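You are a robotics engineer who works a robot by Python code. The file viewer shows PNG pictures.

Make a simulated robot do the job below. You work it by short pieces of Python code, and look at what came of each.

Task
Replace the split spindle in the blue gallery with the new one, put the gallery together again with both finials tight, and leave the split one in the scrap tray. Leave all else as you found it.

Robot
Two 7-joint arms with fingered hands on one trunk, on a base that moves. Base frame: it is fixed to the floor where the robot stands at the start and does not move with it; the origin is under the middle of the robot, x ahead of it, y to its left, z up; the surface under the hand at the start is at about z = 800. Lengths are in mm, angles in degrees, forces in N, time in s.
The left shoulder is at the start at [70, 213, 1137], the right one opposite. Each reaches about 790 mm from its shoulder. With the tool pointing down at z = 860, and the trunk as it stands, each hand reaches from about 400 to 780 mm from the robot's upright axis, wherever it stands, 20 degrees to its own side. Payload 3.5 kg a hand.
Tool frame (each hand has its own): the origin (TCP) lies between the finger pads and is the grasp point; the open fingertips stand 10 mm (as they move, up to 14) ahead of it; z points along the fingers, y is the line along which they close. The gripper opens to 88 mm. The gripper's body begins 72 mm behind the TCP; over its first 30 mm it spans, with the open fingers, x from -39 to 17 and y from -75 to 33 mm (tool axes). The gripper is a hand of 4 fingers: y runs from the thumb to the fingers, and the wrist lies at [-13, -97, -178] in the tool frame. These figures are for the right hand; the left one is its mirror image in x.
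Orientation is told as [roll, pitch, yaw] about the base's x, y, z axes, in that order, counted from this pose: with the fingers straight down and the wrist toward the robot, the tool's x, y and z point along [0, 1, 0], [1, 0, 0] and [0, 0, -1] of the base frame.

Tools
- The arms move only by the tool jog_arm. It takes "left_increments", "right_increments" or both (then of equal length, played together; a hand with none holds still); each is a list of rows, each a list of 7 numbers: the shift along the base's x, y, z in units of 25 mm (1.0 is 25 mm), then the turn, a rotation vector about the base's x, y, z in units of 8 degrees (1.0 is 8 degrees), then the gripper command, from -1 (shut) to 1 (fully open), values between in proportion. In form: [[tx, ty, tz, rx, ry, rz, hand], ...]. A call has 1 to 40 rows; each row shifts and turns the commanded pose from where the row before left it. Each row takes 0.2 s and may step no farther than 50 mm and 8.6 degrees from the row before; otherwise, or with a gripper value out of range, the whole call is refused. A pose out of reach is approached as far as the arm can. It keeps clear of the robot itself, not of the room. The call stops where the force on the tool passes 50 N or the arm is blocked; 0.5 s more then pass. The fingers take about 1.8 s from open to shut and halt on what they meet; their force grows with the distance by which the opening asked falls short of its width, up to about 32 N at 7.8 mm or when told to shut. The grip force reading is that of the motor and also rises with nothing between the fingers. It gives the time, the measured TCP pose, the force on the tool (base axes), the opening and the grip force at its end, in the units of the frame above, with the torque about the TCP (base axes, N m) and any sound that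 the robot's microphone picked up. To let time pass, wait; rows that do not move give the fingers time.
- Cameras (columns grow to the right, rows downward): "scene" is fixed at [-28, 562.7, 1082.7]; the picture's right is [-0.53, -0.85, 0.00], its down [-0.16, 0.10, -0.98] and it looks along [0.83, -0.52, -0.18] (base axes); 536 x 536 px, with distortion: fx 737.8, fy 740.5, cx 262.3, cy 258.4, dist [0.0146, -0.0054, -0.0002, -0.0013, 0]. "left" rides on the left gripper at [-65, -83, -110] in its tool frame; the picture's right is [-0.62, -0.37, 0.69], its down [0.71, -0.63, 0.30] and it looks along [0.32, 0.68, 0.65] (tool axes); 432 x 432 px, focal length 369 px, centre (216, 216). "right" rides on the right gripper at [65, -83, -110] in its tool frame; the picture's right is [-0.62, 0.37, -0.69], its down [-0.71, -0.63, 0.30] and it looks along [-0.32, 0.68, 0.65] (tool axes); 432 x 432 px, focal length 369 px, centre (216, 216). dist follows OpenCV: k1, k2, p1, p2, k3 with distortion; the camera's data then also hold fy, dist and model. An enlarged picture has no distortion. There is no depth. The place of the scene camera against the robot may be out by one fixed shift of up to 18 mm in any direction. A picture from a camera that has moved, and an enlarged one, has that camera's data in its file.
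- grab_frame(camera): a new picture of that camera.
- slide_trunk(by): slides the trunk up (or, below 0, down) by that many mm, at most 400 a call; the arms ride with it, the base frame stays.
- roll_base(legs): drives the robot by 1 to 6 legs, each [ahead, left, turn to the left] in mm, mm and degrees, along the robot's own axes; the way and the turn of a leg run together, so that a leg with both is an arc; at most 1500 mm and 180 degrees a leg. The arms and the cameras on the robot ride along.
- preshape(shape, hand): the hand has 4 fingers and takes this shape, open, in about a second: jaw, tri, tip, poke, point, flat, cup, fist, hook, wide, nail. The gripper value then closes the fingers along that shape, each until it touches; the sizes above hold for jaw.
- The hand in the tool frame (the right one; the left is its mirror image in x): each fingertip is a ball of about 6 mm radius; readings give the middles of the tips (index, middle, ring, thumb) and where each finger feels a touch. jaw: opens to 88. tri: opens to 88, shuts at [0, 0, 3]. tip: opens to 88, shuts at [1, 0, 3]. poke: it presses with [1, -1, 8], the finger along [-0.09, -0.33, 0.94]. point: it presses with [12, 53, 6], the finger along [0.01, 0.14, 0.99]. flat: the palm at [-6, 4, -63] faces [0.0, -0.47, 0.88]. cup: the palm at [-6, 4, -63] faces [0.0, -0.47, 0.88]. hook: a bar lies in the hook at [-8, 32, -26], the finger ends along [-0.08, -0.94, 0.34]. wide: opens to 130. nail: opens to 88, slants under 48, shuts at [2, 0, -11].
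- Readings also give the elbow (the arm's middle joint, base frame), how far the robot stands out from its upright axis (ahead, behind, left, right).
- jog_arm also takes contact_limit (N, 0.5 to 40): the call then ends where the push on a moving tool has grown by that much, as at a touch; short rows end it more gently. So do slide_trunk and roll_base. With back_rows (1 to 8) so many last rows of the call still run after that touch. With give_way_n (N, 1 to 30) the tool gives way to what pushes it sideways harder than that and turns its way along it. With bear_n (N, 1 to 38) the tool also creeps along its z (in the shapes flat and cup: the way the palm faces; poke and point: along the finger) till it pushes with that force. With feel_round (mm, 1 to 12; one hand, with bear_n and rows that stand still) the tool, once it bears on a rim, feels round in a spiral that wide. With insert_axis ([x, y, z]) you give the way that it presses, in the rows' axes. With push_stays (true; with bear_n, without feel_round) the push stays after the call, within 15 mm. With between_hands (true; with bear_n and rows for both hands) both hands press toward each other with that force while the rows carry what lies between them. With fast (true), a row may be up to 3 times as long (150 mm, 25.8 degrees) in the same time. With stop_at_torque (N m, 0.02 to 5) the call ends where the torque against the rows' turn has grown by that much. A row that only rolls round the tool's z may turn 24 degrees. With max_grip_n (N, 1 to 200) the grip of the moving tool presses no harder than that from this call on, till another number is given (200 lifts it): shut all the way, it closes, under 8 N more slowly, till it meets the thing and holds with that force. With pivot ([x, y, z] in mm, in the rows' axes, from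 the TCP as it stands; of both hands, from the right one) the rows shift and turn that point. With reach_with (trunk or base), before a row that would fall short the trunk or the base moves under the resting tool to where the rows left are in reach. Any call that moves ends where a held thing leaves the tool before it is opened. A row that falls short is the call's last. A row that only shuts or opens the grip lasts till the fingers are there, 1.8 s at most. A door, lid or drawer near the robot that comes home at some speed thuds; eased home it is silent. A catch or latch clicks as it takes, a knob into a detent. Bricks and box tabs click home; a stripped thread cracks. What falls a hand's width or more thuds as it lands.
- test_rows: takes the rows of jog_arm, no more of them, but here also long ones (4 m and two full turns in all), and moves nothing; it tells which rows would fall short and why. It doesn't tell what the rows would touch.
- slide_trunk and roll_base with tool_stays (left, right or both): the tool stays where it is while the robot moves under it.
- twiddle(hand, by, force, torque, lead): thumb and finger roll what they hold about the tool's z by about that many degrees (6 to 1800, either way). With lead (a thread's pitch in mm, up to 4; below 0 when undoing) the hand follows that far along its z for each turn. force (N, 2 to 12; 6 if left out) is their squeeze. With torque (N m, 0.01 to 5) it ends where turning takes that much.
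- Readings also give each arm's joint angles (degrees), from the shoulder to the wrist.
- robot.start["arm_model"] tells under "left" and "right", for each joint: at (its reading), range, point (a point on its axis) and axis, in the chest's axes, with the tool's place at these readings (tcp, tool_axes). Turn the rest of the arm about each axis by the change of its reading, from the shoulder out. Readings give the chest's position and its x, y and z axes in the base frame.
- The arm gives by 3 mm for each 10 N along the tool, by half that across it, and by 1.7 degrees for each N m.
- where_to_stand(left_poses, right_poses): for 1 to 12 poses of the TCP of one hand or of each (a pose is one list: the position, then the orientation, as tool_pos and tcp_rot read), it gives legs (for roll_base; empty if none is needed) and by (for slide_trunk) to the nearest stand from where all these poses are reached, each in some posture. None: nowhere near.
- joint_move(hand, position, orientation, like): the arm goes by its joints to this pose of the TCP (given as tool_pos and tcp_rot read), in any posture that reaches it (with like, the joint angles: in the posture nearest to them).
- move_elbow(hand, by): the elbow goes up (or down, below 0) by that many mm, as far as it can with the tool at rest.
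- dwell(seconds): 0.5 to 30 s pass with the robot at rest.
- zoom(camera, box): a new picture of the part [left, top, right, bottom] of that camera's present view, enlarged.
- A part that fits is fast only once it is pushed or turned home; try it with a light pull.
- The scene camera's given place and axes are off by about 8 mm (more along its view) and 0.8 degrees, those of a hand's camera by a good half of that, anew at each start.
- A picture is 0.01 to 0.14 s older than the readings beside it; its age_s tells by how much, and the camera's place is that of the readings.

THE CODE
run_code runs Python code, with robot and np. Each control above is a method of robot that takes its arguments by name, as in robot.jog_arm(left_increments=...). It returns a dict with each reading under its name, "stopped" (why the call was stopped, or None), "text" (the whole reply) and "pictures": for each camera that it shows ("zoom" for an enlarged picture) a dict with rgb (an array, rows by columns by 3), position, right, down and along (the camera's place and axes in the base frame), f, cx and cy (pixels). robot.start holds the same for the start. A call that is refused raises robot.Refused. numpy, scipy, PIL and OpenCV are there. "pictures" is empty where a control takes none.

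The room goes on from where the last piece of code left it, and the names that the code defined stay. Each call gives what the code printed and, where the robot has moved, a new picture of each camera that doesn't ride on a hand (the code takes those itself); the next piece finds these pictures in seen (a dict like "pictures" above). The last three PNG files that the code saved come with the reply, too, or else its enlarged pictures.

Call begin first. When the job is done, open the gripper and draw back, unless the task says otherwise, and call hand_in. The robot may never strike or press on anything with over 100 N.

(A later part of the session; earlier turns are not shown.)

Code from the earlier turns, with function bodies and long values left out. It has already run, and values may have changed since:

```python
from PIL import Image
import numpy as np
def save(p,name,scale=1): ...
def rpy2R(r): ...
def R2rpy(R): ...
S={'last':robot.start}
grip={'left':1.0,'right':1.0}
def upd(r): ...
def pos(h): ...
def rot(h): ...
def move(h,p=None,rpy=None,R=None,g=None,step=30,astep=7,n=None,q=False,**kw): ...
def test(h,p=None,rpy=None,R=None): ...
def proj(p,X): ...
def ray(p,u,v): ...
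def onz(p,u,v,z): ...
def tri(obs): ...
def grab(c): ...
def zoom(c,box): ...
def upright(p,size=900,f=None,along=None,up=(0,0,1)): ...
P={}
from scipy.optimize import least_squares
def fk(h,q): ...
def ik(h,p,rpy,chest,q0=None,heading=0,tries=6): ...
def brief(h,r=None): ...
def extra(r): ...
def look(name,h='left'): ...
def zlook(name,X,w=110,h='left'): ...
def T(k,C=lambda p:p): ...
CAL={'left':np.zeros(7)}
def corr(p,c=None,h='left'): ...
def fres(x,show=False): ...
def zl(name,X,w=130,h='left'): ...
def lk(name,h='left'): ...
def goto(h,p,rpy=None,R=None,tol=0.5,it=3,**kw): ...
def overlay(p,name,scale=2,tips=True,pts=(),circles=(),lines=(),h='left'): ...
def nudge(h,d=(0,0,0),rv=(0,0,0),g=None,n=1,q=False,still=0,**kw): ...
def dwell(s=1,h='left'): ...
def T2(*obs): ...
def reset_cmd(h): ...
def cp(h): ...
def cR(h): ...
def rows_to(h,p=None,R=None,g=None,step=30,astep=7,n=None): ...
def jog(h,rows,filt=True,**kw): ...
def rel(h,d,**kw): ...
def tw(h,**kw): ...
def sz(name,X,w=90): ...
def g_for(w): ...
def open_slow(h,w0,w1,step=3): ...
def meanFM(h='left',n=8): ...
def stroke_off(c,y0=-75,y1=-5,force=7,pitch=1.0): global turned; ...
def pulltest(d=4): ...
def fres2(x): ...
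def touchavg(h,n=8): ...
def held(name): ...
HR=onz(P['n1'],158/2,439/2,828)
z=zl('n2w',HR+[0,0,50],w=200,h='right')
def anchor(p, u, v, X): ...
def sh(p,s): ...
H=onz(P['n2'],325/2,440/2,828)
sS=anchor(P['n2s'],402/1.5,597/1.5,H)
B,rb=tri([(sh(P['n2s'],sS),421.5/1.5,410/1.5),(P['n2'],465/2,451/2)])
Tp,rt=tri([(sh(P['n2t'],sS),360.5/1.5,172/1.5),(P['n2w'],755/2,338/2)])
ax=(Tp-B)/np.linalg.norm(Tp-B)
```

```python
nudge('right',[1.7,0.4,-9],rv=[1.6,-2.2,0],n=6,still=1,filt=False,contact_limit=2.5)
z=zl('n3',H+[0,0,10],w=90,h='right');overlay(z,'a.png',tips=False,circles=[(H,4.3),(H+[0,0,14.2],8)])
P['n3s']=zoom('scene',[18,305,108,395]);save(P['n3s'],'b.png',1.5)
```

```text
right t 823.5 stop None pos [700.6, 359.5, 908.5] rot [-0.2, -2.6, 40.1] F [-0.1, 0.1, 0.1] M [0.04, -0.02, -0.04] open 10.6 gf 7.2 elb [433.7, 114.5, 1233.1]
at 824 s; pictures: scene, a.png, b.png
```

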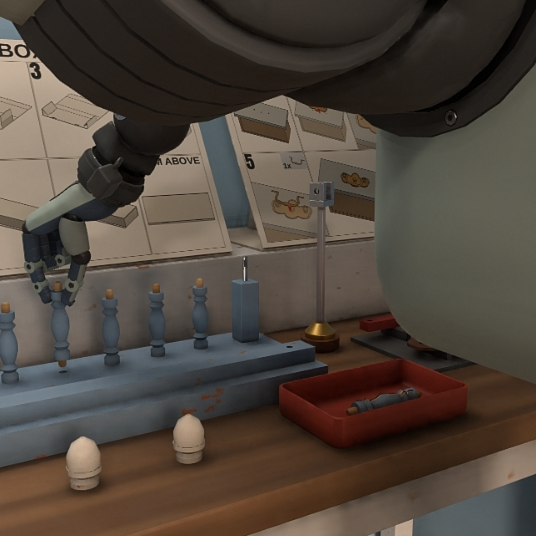

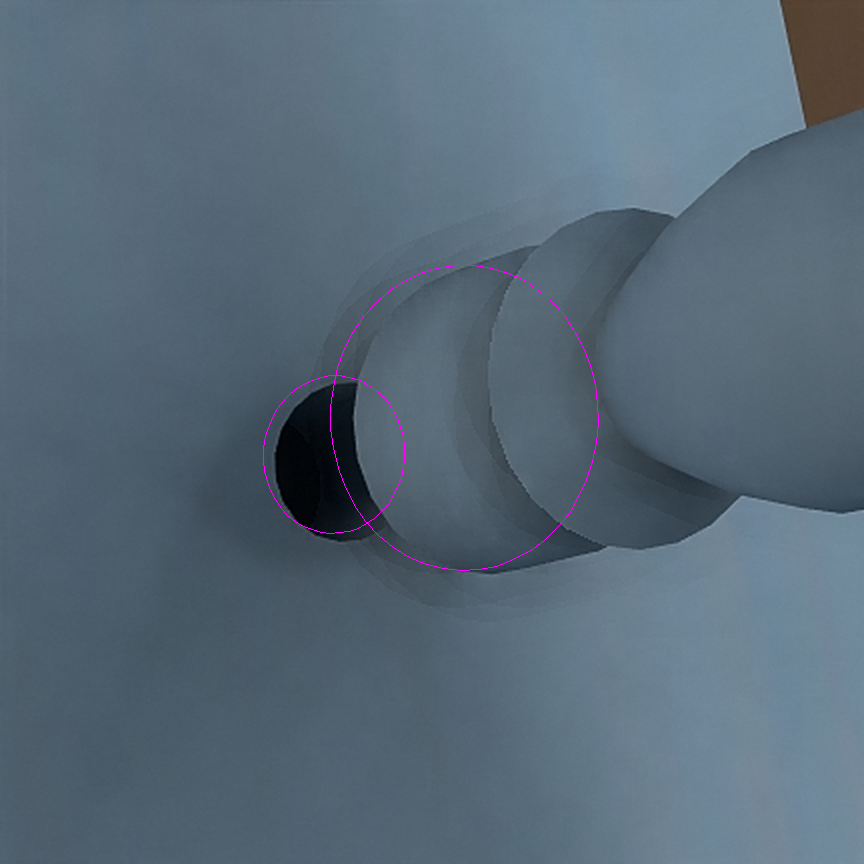

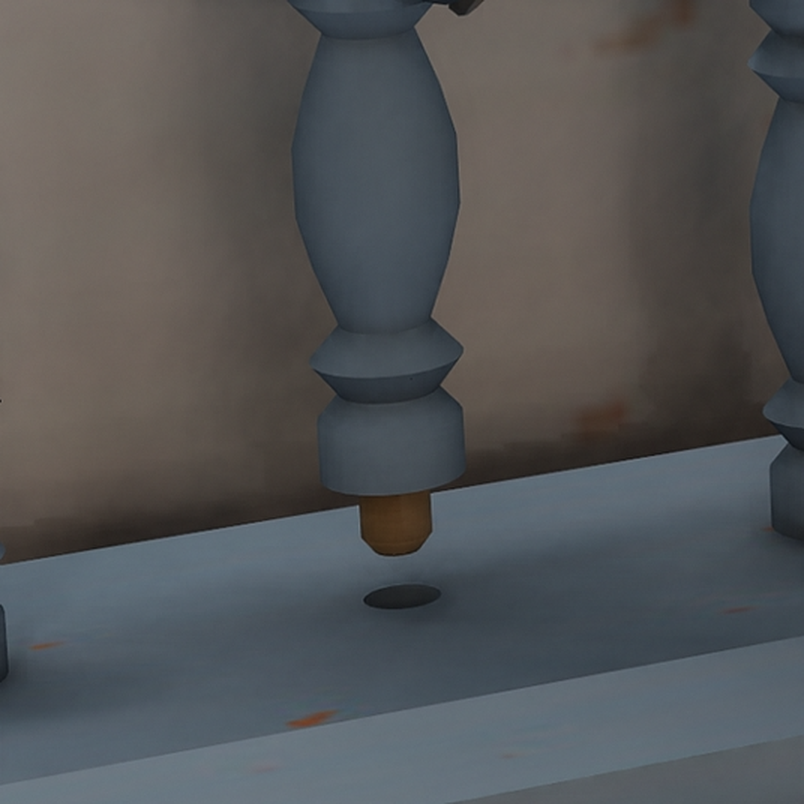

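```python
r=nudge('right',[0,0,-10],n=12,filt=False,contact_limit=2.5)
print(meanFM('right',n=2))
if not r['stopped']:
    r=nudge('right',[0,0,-9],n=12,filt=False,contact_limit=2.5)
    print(meanFM('right',n=2))
P['n4s']=zoom('scene',[18,305,108,395]);save(P['n4s'],'b.png',1.5)
z=zl('n4',H+[0,0,50],w=200,h='right');overlay(z,'a.png',tips=False)
```

```text
right t 826.3 stop None pos [700.6, 358.6, 898.1] rot [-0.2, -2.5, 40.2] F [-0.5, -0.6, 0.2] M [0.0, 0.01, 0.03] open 10.6 gf 7.0 elb [438.5, 114.4, 1222.8]
(array([-0.4 ,  0.35,  0.  ]), array([-0.02,  0.  , -0.01]))
right t 829.9 stop stopped in row 10 (right hand): the force on the tool changed by as much as was asked; the commanded pose now lies on the row's line, as far along as the tool got pos [700.4, 359.3, 894.4] rot [-0.2, -2.5, 40.2] F [0.8, 0.4, 0.9] M [-0.01, 0.02, -0.04] open 12.0 gf 7.4 elb [438.2, 112.8, 1222.4]
   >> stopped in row 10 (right hand): the force on the tool changed by as much as was asked; the commanded pose now lies on the row's line, as far along as the tool got
(array([-0.15,  0.  ,  0.85]), array([-0.01 ,  0.015,  0.005]))
at 831 s; pictures: scene, b.png, a.png
```

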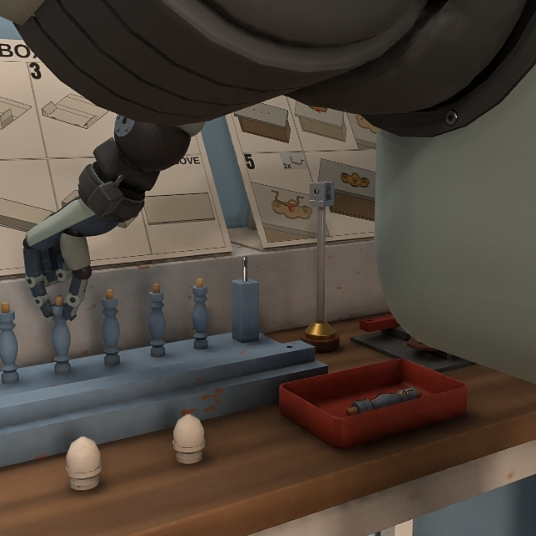

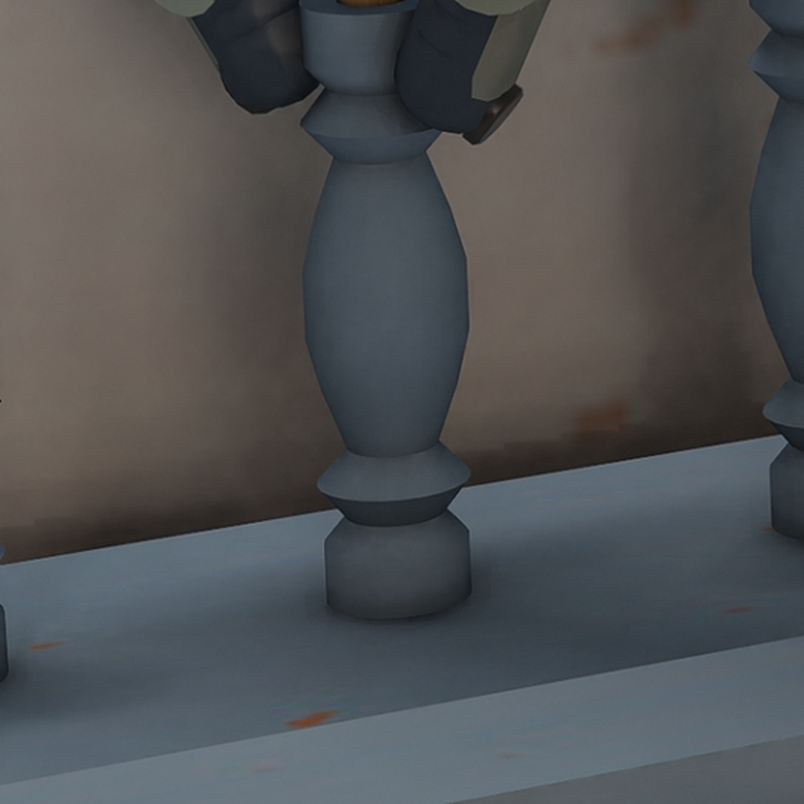

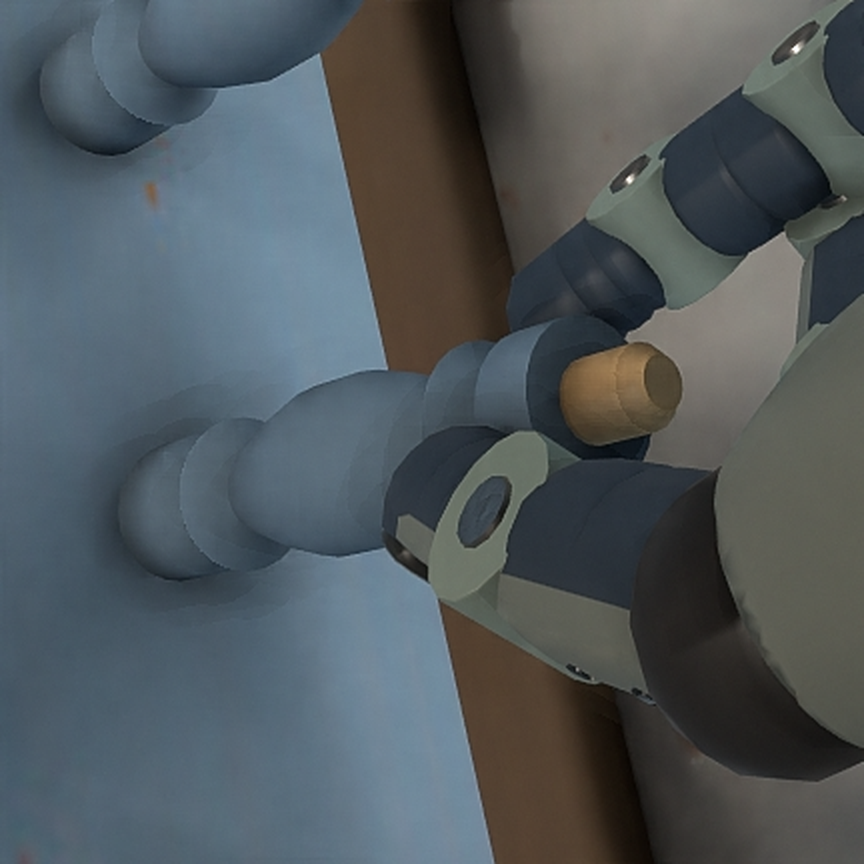

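```python
open_slow('right',11,34)
nudge('right',[0,0,60],n=6)
z=zl('n5',H+[0,0,50],w=260,h='right');overlay(z,'a.png',tips=False)
move('right',[540,180,1050],rpy=[0,0,25],step=20,astep=5)
z=zoom('scene',[0,250,130,380])
Image.fromarray(np.hstack([P['up32_L']['rgb'],z['rgb']])).save('b.png')
```

```text
right t 833.9 stop None pos [700.7, 359.3, 894.2] rot [-0.3, -2.5, 40.1] F [0.5, -0.4, 0.3] M [0.0, -0.02, 0.03] open 32.2 gf 0.0 elb [438.2, 112.8, 1222.4]
right t 835.5 stop None pos [701.5, 358.5, 953.9] rot [-0.2, -2.5, 40.0] F [0.8, -0.1, -0.2] M [0.01, 0.03, 0.0] open 32.1 gf 0.0 elb [425.5, 108.7, 1255.1]
right t 838.7 stop None pos [542.0, 179.2, 1048.8] rot [0.3, -0.3, 25.1] F [-0.9, 0.3, 0.5] M [0.0, 0.02, 0.01] open 32.1 gf 0.0 elb [296.9, -53.9, 1389.4]
at 839 s; pictures: scene, a.png, b.png
```

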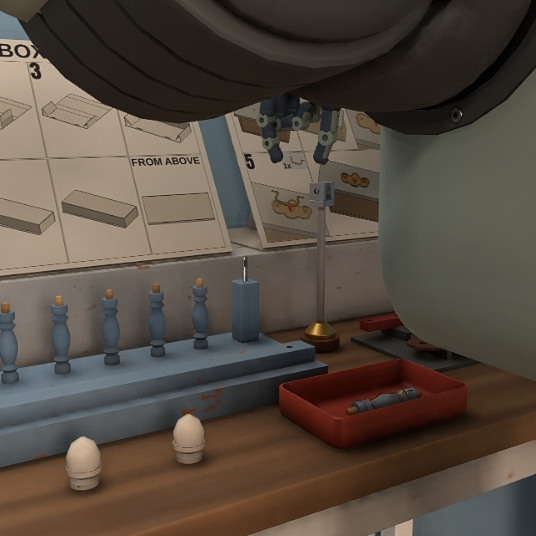

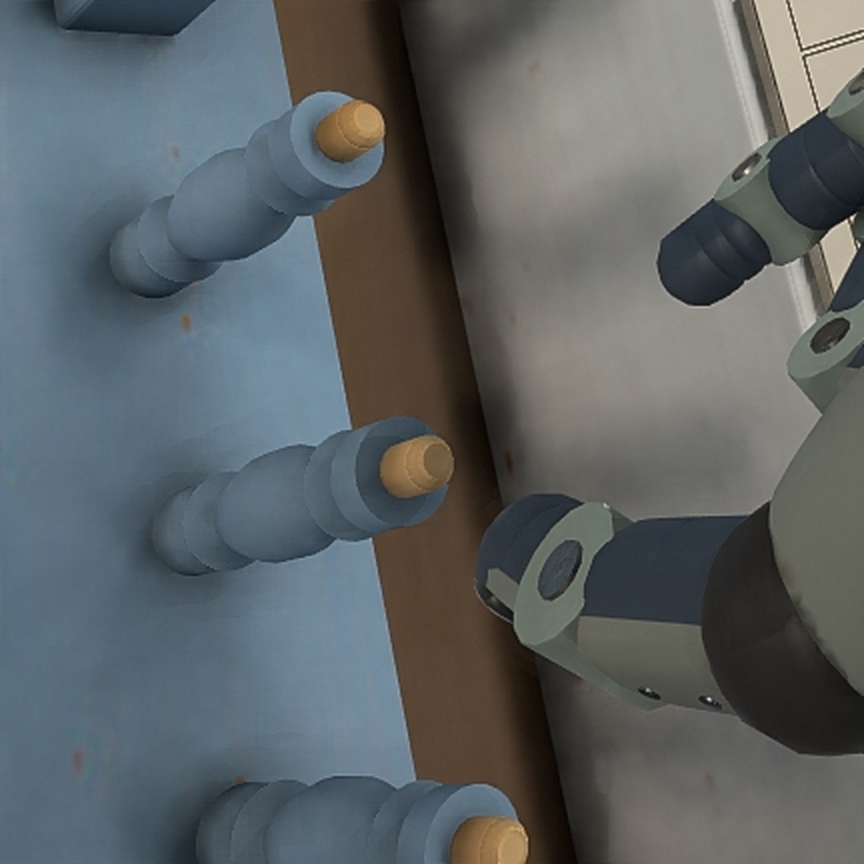

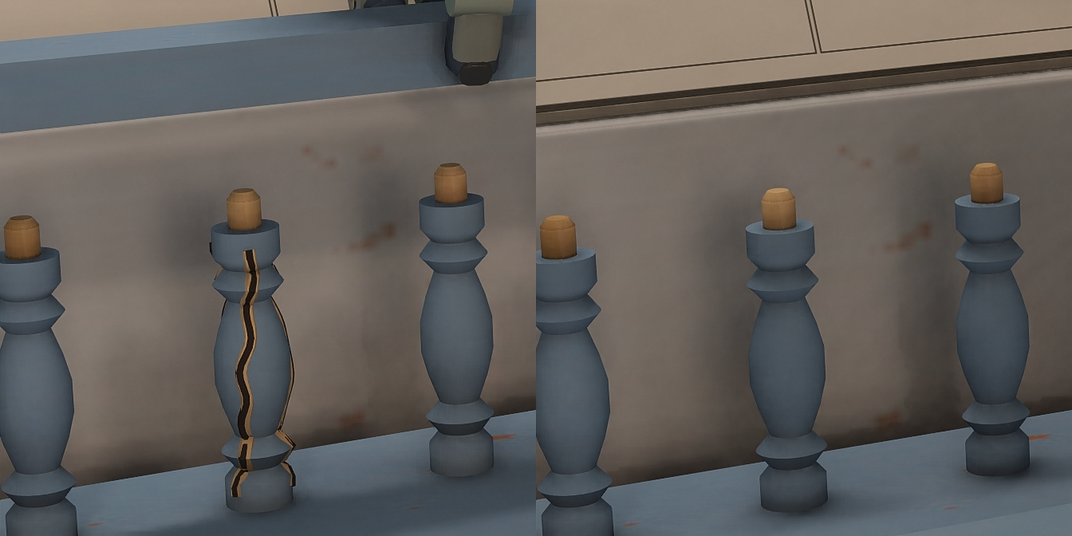

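```python
move('right',[470,60,1060],rpy=[0,0,20],step=20,astep=5)
r=upd(robot.preshape(shape='tri',hand='left'));grip['left']=1
move('left',[570,420,1040],rpy=[0,0,-0.55],step=20,g=g_for(48))
move('left',[609.7,305.3,900],rpy=[0,0,-0.55],step=20)
print(S['last']['left_joint angles'])
move('left',[609.7,305.3,850],rpy=[0,0,-0.55],step=10,contact_limit=3)
def zbox(h,ref):
    # same enlarged box as an earlier enlarged picture
    k=ref['f']/(368.7*(1+CAL[h][6]/100));w=432/k;l=216-ref['cx']/k;t=216-ref['cy']/k
    z=corr(zoom(h,[round(l),round(t),round(l+w),round(t+w)]),h=h);z['tcp']=pos(h);z['R']=rot(h);return z
P['o1']=zbox('left',P['down_h']);print(P['o1']['cx'],P['down_h']['cx'])
save(P['down_h'],'a.png',2);save(P['o1'],'b.png',2)
```

```text
right t 840.7 stop None pos [471.3, 59.1, 1059.9] rot [0.0, 0.0, 19.8] F [-0.1, -0.4, -0.6] M [-0.03, -0.03, 0.02] open 32.5 gf 0.2 elb [234.2, -205.2, 1298.3]
left t 844.1 stop None pos [570.1, 419.0, 1040.4] rot [-0.3, -0.2, -0.3] F [-0.1, 0.5, -0.7] M [-0.01, -0.04, 0.02] open 47.5 gf 0.0 elb [318.9, 620.0, 1331.9]
left t 847.2 stop None pos [610.3, 306.0, 901.2] rot [0.0, -0.1, -0.6] F [-0.3, 0.1, -0.1] M [0.0, 0.01, 0.02] open 47.5 gf 0.0 elb [426.1, 494.0, 1273.5]
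[121.7, 11.1, 50.6, 110.0, 52.5, 18.1, 4.2]
left t 849.7 stop None pos [610.5, 305.7, 850.5] rot [0.1, 0.0, -0.6] F [-0.3, 0.2, 0.1] M [0.0, -0.02, -0.01] open 47.5 gf 0.1 elb [443.1, 482.5, 1239.7]
-8.6 -8.6
at 850 s; pictures: scene, a.png, b.png
```

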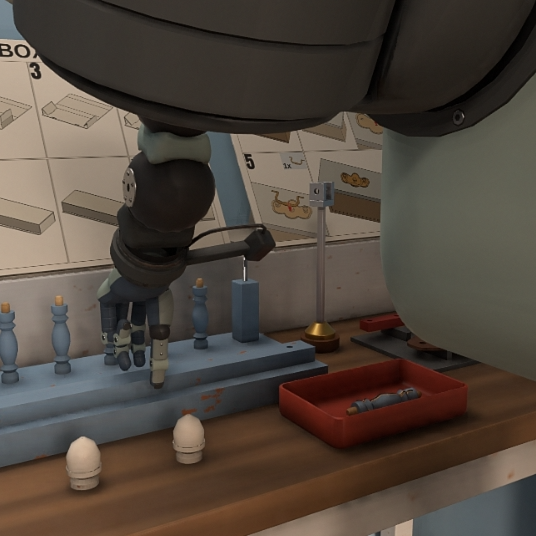

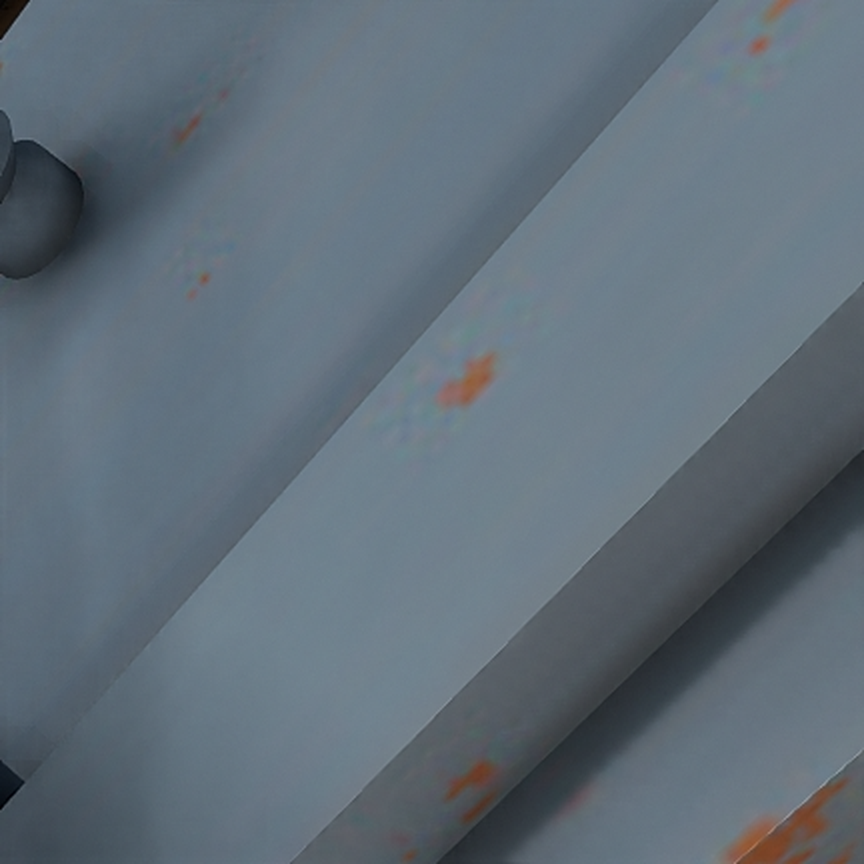

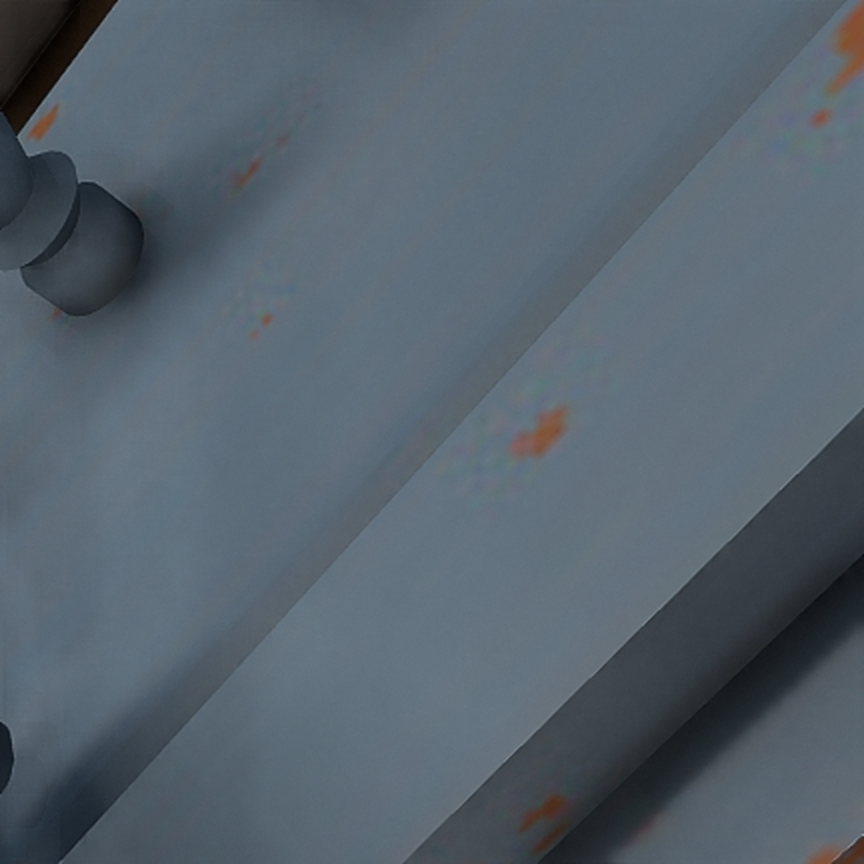

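```python
ref=P['down_h'];now=P['o1']
Xs=[onz(ref,759/2,45/2,843.7),onz(ref,470/2,382/2,843.7),onz(ref,478/2,775/2,836),onz(ref,204/2,280/2,828),onz(ref,189/2,129/2,828)]
uv=np.array([(821,119),(542,433),(546,806),(266,320),(249,172)])/2
o=least_squares(lambda s:(proj(sh(now,s),np.array(Xs))-uv).ravel(),np.zeros(3));print(o.x,o.fun.round(1))
print('true tcp now (old frame)',now['tcp']+o.x,'old',ref['tcp'],'cmd',cp('left'))
D_off=ref['tcp']-(now['tcp']+o.x);print(D_off)
```

```text
[-0.75756407  0.53551269 -0.59558965] [-1.6 -1.7 -0.9 -0.1  2.4  0.5  0.4  1.  -0.1  1.1]
true tcp now (old frame) [609.74243593 306.23551269 849.90441035] old [609.7 304.8 838.2] cmd [609.9   305.4   850.125]
[ -0.04243593  -1.43551269 -11.70441035]
at 850 s; pictures: none, as the robot has not moved
```

```python
nudge('left',D_off+[0,0,0.3],n=5,contact_limit=3,filt=False)
nudge('left',g=-1,max_grip_n=5,still=2);print(S['last']['left_fingertips'],S['last'].get('left_touch'))
nudge('left',g=-1,max_grip_n=14,still=2);print(S['last']['left_fingertips'],S['last'].get('left_touch'))
print(meanFM(n=3))
nudge('left',[0,0,20],n=8,contact_limit=4,filt=False)
print(meanFM(n=3))
P['o2']=zbox('left',P['up32_h'])
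save(P['up32_h'],'a.png',2);save(P['o2'],'b.png',2)
```

```text
left t 851.2 stop None pos [609.6, 305.4, 838.1] rot [0.1, 0.0, -0.6] F [0.0, 0.4, 0.3] M [0.04, 0.0, 0.03] open 47.5 gf 0.0 elb [445.4, 480.3, 1234.9]
left t 853.3 stop None pos [609.9, 305.0, 838.4] rot [0.1, -0.1, -0.6] F [0.0, -0.9, 0.3] M [-0.02, -0.01, 0.02] open 23.1 gf 4.8 elb [445.4, 480.3, 1234.9]
[[-6.7, 16.5, 3.4], [6.9, 16.9, 2.6], [20.8, -5.3, -51.5], [0.1, -19.5, 2.9]] [[-6.4, 12.3, 3.1], [7.9, 13.3, 3.2], None, [-0.4, -15.3, 2.9]]
left t 854.2 stop None pos [609.8, 304.9, 838.3] rot [0.1, 0.0, -0.6] F [-0.5, 0.1, -0.6] M [-0.02, 0.0, -0.01] open 21.5 gf 14.0 elb [445.4, 480.3, 1234.9]
[[-8.2, 15.9, 3.3], [7.9, 16.2, 3.1], [21.8, -3.5, -55.2], [0.2, -19.7, 2.9]] [[-7.8, 12.8, 2.7], [8.0, 13.0, 3.5], None, [0.4, -15.9, 2.8]]
(array([ 0.07,  0.17, -0.3 ]), array([ 0.01 ,  0.02 , -0.013]))
left t 857.8 stop None pos [608.8, 304.9, 857.9] rot [0.1, 0.0, -0.5] F [0.1, 0.0, -1.6] M [0.02, 0.04, 0.0] open 21.3 gf 14.4 elb [439.7, 485.2, 1244.8]
(array([ 0.27, -0.07, -1.4 ]), array([0.003, 0.01 , 0.   ]))
at 859 s; pictures: scene, a.png, b.png
```

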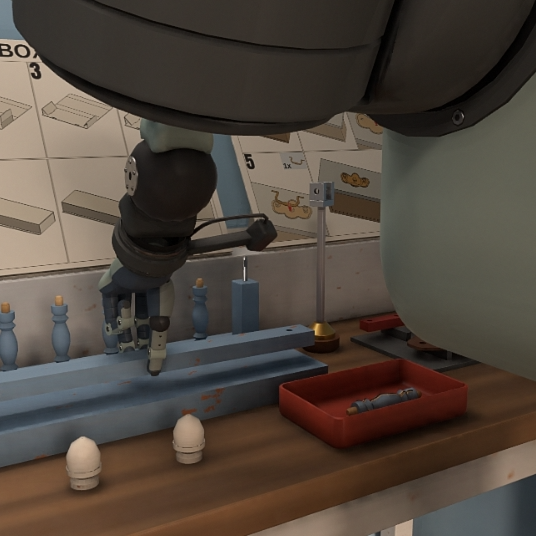

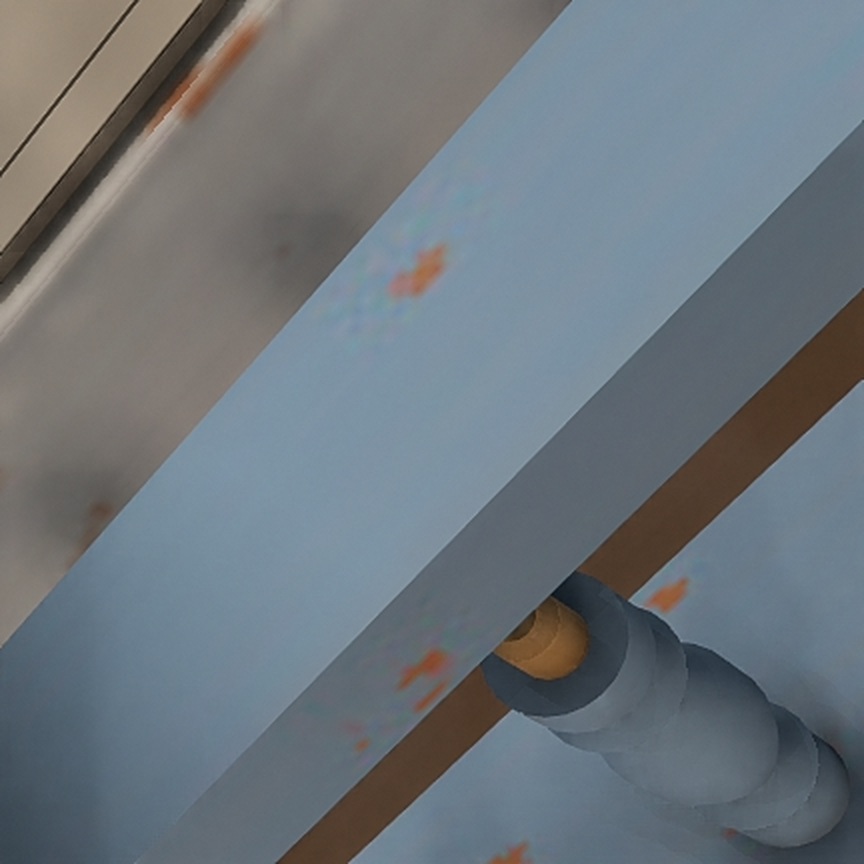

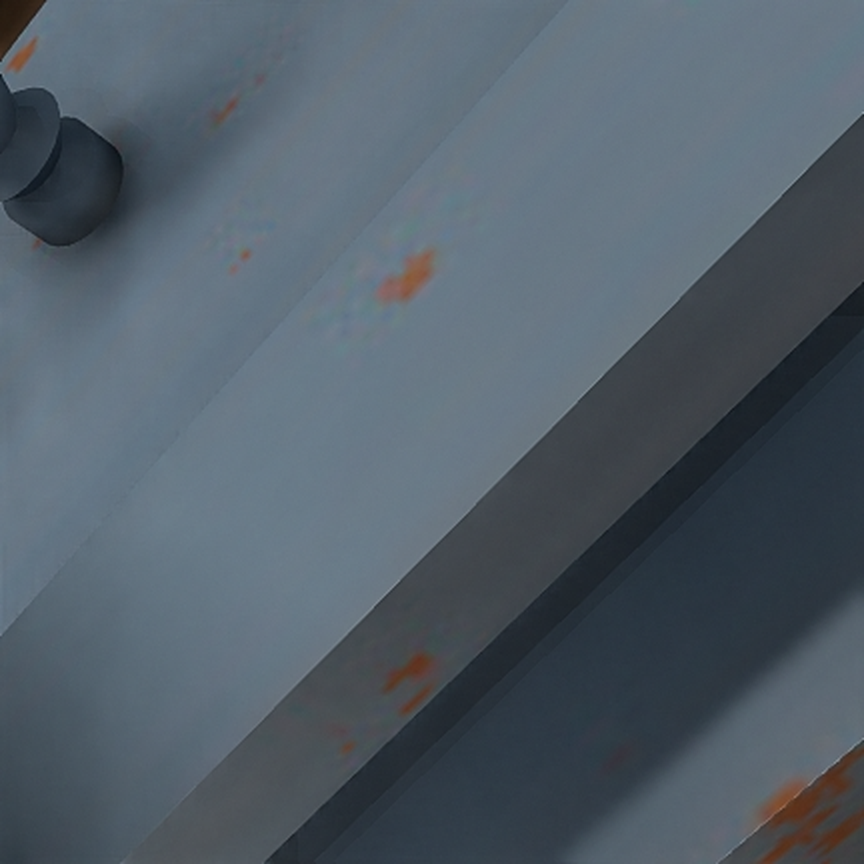

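```python
nudge('left',[0,0,100],n=10)
move('left',[701.2,304.2,958],rpy=[0,0.1,-0.55],step=10)
move('left',[701.2,304.2,944],rpy=[0,0.1,-0.55],step=3,contact_limit=2.5)
P['o3']=zbox('left',P['up32_h']);P['o3_R']=zoom('scene',[200,220,290,310]);P['o3_L']=zoom('scene',[0,250,130,380])
Image.fromarray(np.vstack([np.hstack([P['up32_R']['rgb'],P['o3_R']['rgb']]),np.hstack([P['up32_L']['rgb'],P['o3_L']['rgb']])])).save('a.png')
save(P['o3'],'b.png',2)
test('right',[500,170,930],rpy=[0,-15,55])
```

```text
left t 861.7 stop None pos [609.1, 304.7, 959.7] rot [0.1, -0.1, -0.6] F [-0.4, 0.1, -1.1] M [-0.01, -0.01, 0.0] open 21.3 gf 13.8 elb [404.8, 503.3, 1307.5]
left t 864.3 stop None pos [699.5, 304.2, 956.8] rot [0.1, 0.2, -0.6] F [-0.9, 0.1, -1.6] M [-0.01, 0.01, 0.02] open 20.9 gf 13.8 elb [426.4, 480.7, 1277.0]
left t 865.6 stop None pos [699.5, 305.1, 944.1] rot [0.2, 0.2, -0.6] F [0.0, 0.2, -0.9] M [0.01, -0.01, 0.0] open 20.9 gf 13.7 elb [429.8, 478.5, 1270.3]
right hand would fall short: row 1, 2, 3 (row 1: joint 4 at its end (1 is at the shoulder); short by 19.0 mm and 4.0 degrees; another posture of the arm reaches the last pose; with reach_with the robot looks for a place from which the rows are in reach)
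right fingertips at the last pose, as now bent (base frame): [[511.0, 188.0, 932.0], [497.0, 155.0, 968.0], [505.0, 143.0, 973.0], [486.0, 152.0, 922.0]]
at 866 s; pictures: scene, a.png, b.png
```

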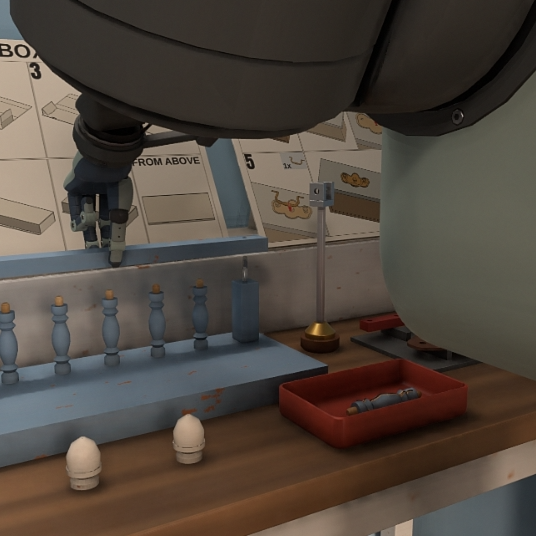

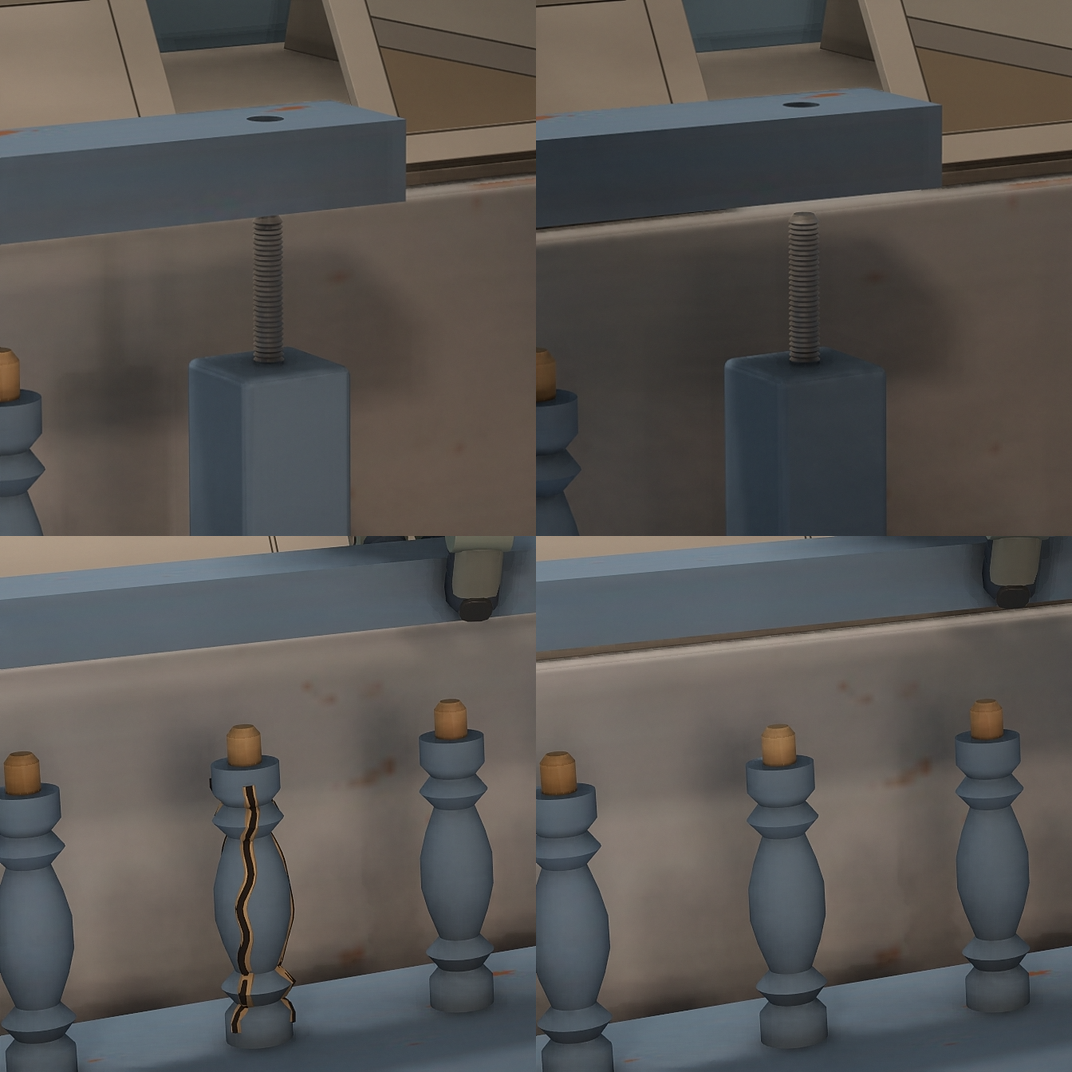

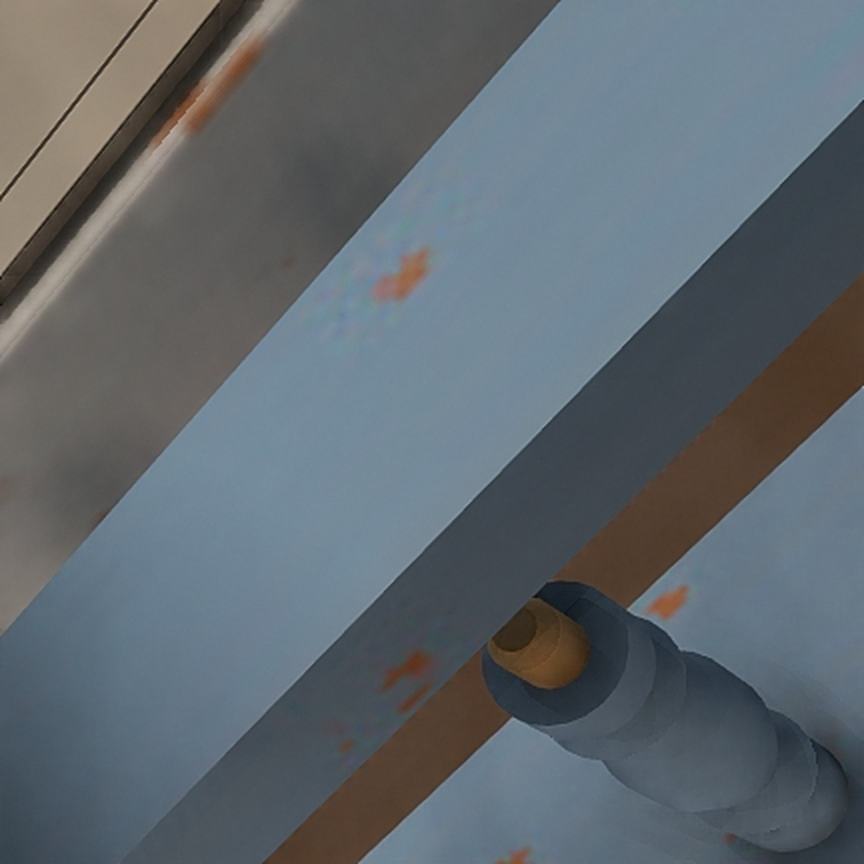

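```python
ref=P['up32_h'];now=P['o3']
def onx(p,u,v,x):
    o,d=ray(p,u,v); return o+d*(x-o[0])/d[0]
stat=np.array([onz(ref,668/2,596/2,828),onz(ref,514/2,621/2,907.5),onx(ref,215/2,70/2,786),onz(ref,512/2,857/2,828),onz(ref,731/2,833/2,828)])
suv=np.array([(669,602),(514,630),(222,87),(514,862),(731,838)])/2
rl=np.array([onz(ref,421/2,271/2,946),onx(ref,425/2,665/2,687),onx(ref,362/2,745/2,687)]);ruv=np.array([(404,275),(408,667),(346,747)])/2
print(stat.round(1),rl.round(1))
sc=sh(P['up32_R'],anchor(P['up32_R'],268,214,[699.4,143.2,927.3]))
E=onx(sc,406,118,685.3);print(E)
def f(x):
    c=corr(now,np.r_[x[:6],0]);d=x[6:9]
    return np.r_[(proj(c,stat)-suv).ravel()/0.7,x[:3]/1.5,x[3:6]/0.2,(proj(c,rl+d)-ruv).ravel()/0.7,(proj(sc,E+d)-[406,104.5])/1.5]
o=least_squares(f,np.zeros(9));print(o.x.round(2),o.fun.round(1))
```

```text
[[731.  244.3 828. ]
 [699.4 253.  907.5]
 [786.  230.3 910.2]
 [718.1 286.3 828. ]
 [700.1 261.6 828. ]] [[706.2 233.9 946. ]
 [687.  257.6 934. ]
 [687.  266.7 931.9]]
[685.3        120.45068135 946.16242989]
[ 1.23  0.08 -1.01  0.03 -0.05 -0.16 -0.04  0.15  2.88] [-0.1  1.1  0.2  0.1 -1.  -1.   0.5 -0.4 -0.1  0.   0.8  0.1 -0.7  0.2
 -0.3 -0.8 -0.2  0.8  0.2 -0.1  0.3 -0.6 -0.3 -0.9]
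at 866 s; pictures: none, as the robot has not moved
```

```python
ims=[]
for i in range(3):
    r=nudge('left',[0,0,-4],n=5,contact_limit=2.5,q=True,filt=False);print(r['stopped'],pos('left'),meanFM(n=4))
    if r['stopped']: break
P['o4_R']=zoom('scene',[200,220,290,310]);P['o4_L']=zoom('scene',[0,250,130,380]);P['o4']=zbox('left',P['up24_h'])
Image.fromarray(np.vstack([np.hstack([P['up24_R']['rgb'],P['o4_R']['rgb']]),np.hstack([P['up24_L']['rgb'],P['o4_L']['rgb']])])).save('a.png')
Image.fromarray(np.hstack([P['up24_h']['rgb'],P['o4']['rgb']])).save('b.png')
```

```text
None [701.2 305.5 941.2] (array([ 0.12,  0.02, -0.85]), array([ 0.008, -0.002, -0.012]))
None [701.3 304.2 936.2] (array([ 0.02, -0.  , -1.35]), array([ 0.012,  0.   , -0.005]))
None [700.8 304.8 930.5] (array([ 0.48, -0.43, -1.3 ]), array([-0.017,  0.   ,  0.008]))
at 876 s; pictures: scene, a.png, b.png
```

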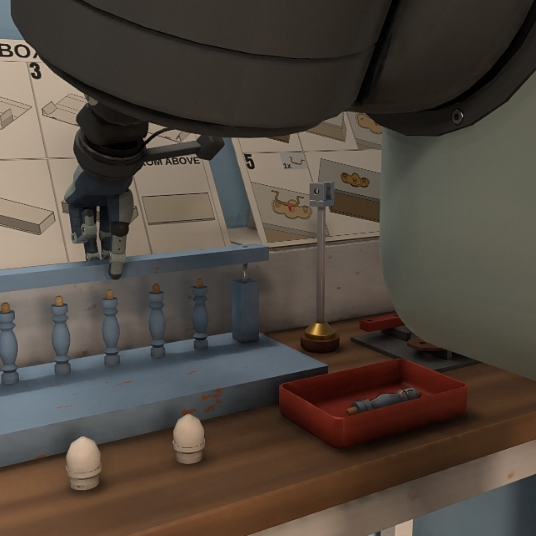

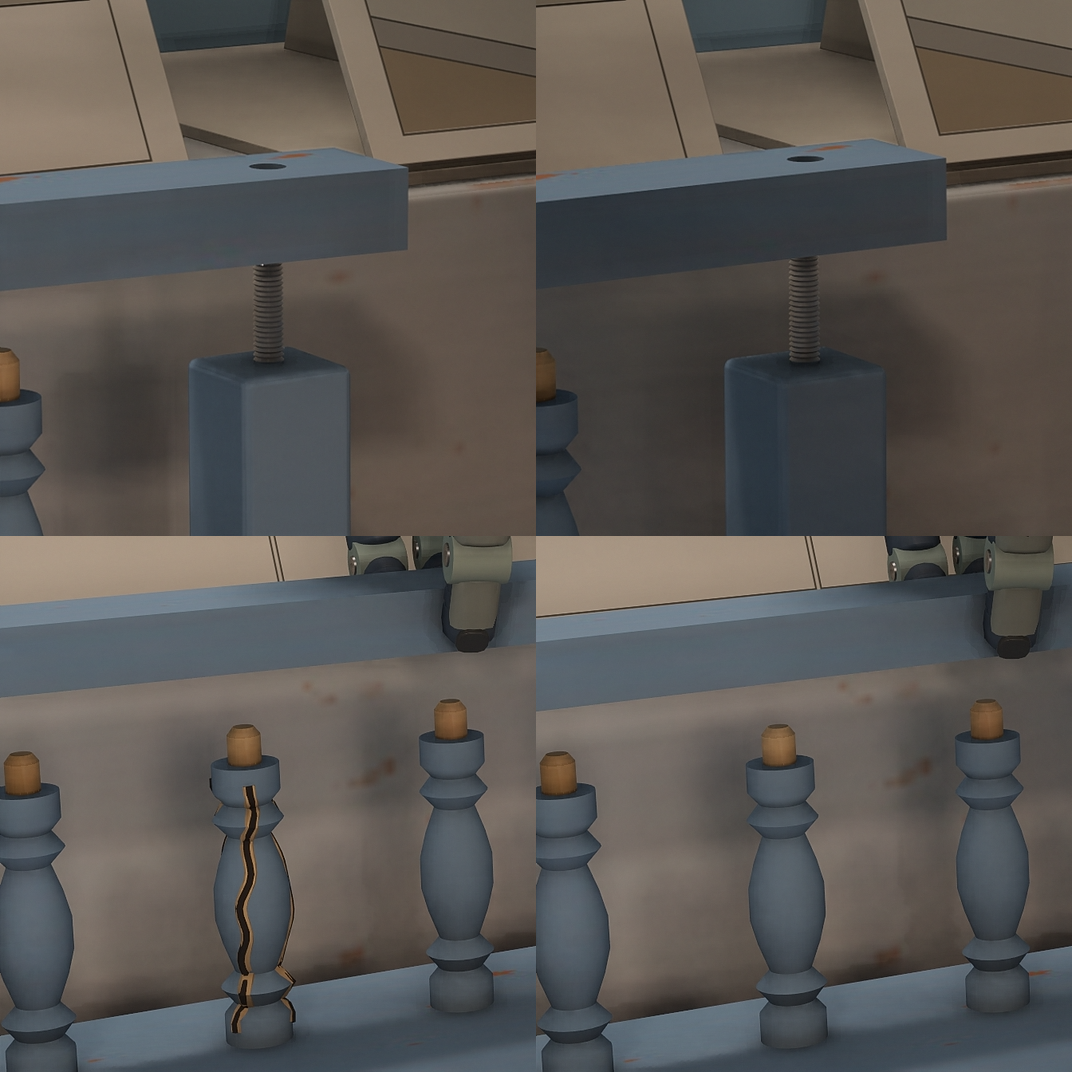

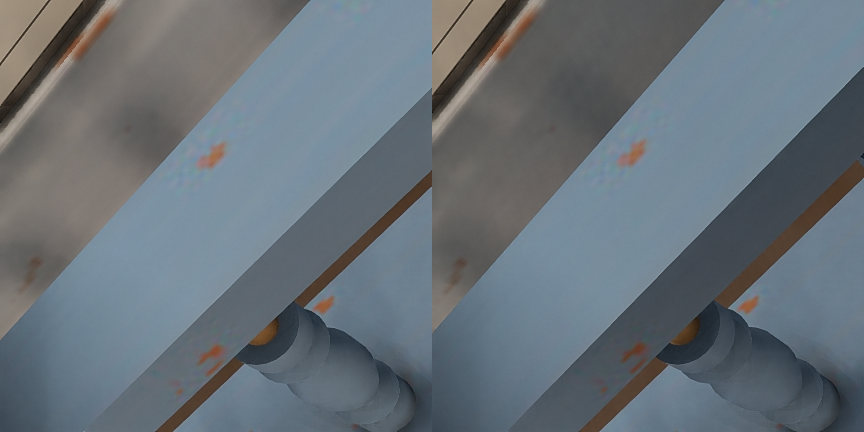

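```python
for i in range(4):
    r=nudge('left',[0,0.15 if i<2 else 0,-4],n=5,contact_limit=2.5,q=True,filt=False);print(r['stopped'],pos('left'),meanFM(n=4))
    if r['stopped']: break
P['o5_R']=zoom('scene',[200,220,290,310]);P['o5_M']=zoom('scene',[0,230,270,400]);save(P['o5_M'],'a.png',2);save(P['o5_R'],'b.png',1.5)
```

```text
None [701.7 304.4 927.6] (array([-0.1 ,  0.03, -1.03]), array([-0.01 ,  0.008,  0.023]))
None [700.7 305.2 923.3] (array([ 1.23,  0.18, -1.12]), array([-0.008,  0.005, -0.02 ]))
None [701.7 303.6 919.1] (array([-0.15, -0.38, -1.35]), array([ 0.012, -0.002, -0.005]))
None [701.1 305.1 916. ] (array([ 0.32,  0.5 , -1.38]), array([-0.012,  0.002,  0.008]))
at 889 s; pictures: scene, a.png, b.png
```

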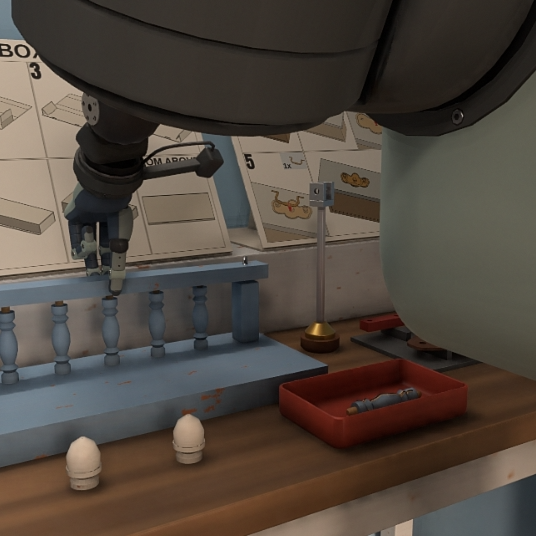

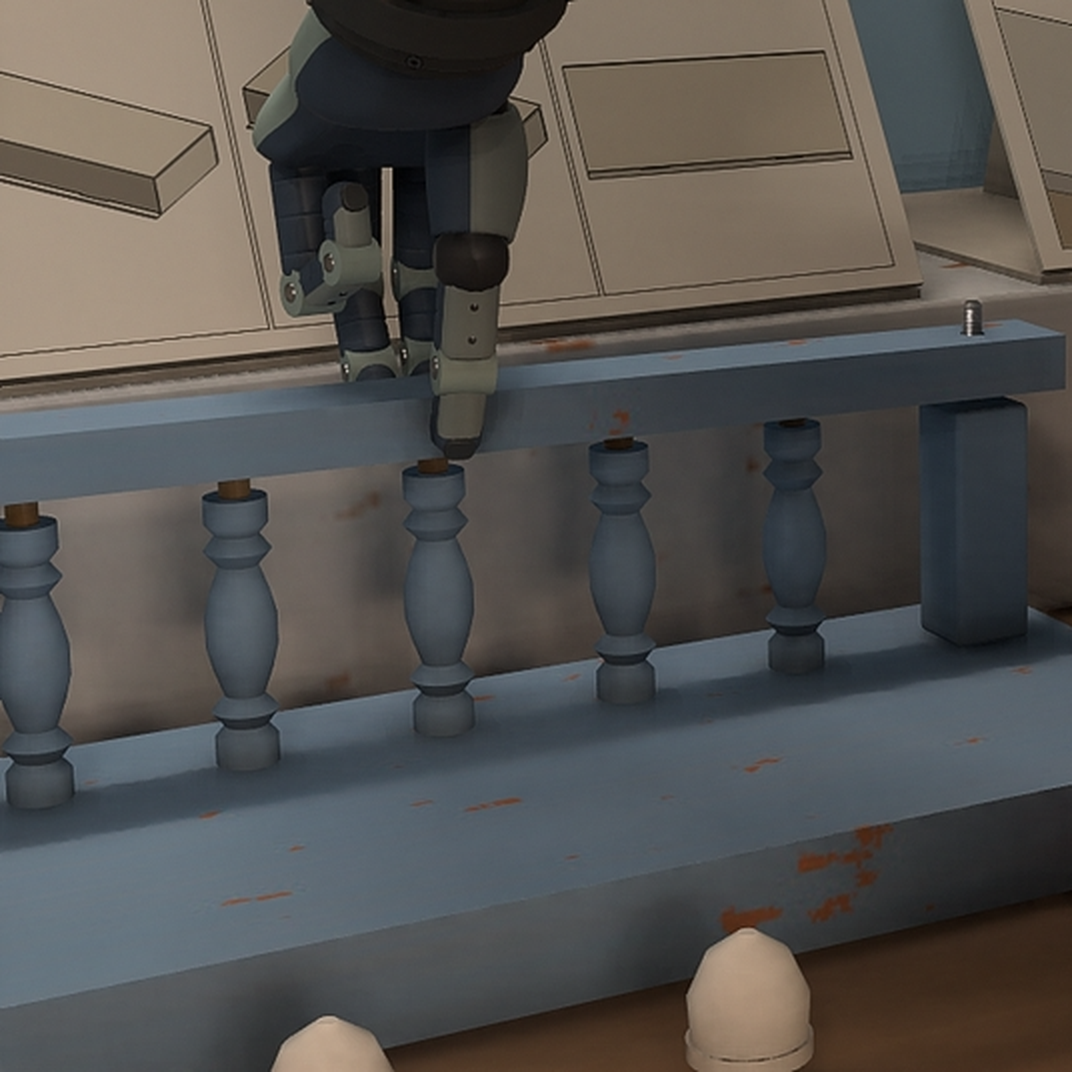

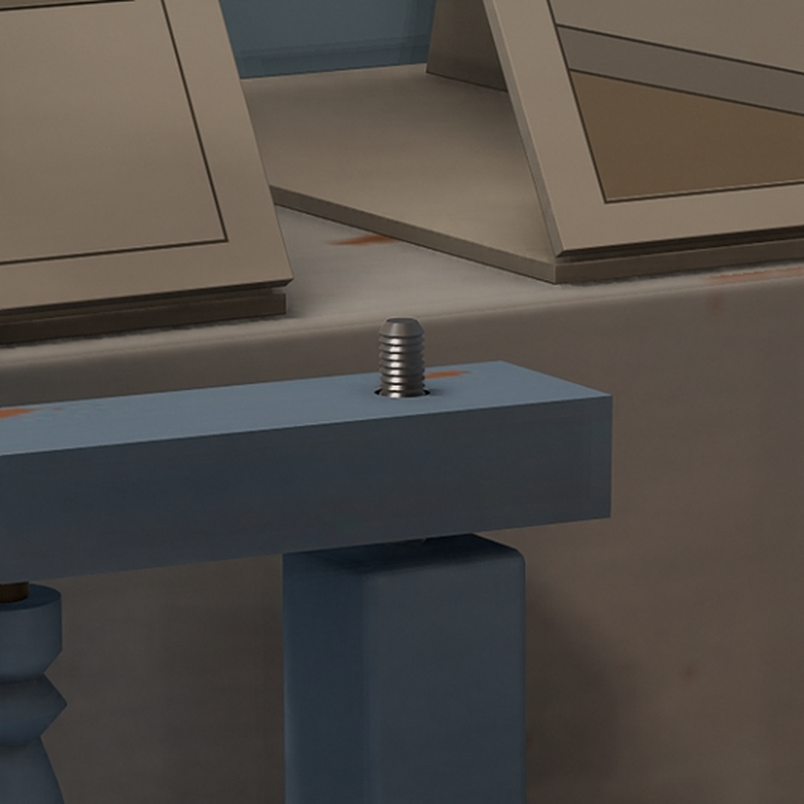

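```python
for i in range(4):
    r=nudge('left',[0,0,-2],n=4,contact_limit=3,q=True,filt=False);F=meanFM(n=4);print(r['stopped'],pos('left'),F)
    if r['stopped'] or F[0][2]>1.5: break
P['o6_R']=zoom('scene',[200,220,290,310]);P['o6_L']=zoom('scene',[0,270,130,400])
Image.fromarray(np.vstack([np.hstack([P['ref_R']['rgb'],P['o6_R']['rgb']]),np.hstack([P['ref_L']['rgb'],P['o6_L']['rgb']])])).save('a.png')
```

```text
None [701.  305.7 913.6] (array([ 0.25,  0.  , -1.2 ]), array([ 0.01 , -0.028, -0.035]))
None [701.4 305.8 911.5] (array([-0.08, -0.23, -1.27]), array([0.01, 0.01, 0.  ]))
None [701.6 304.3 909.6] (array([ 0.4 ,  0.2 , -1.52]), array([-0.01 ,  0.015, -0.005]))
None [701.9 304.8 908.8] (array([ 0.18, -0.52,  1.32]), array([-0.008, -0.017,  0.008]))
at 902 s; pictures: scene, a.png
```

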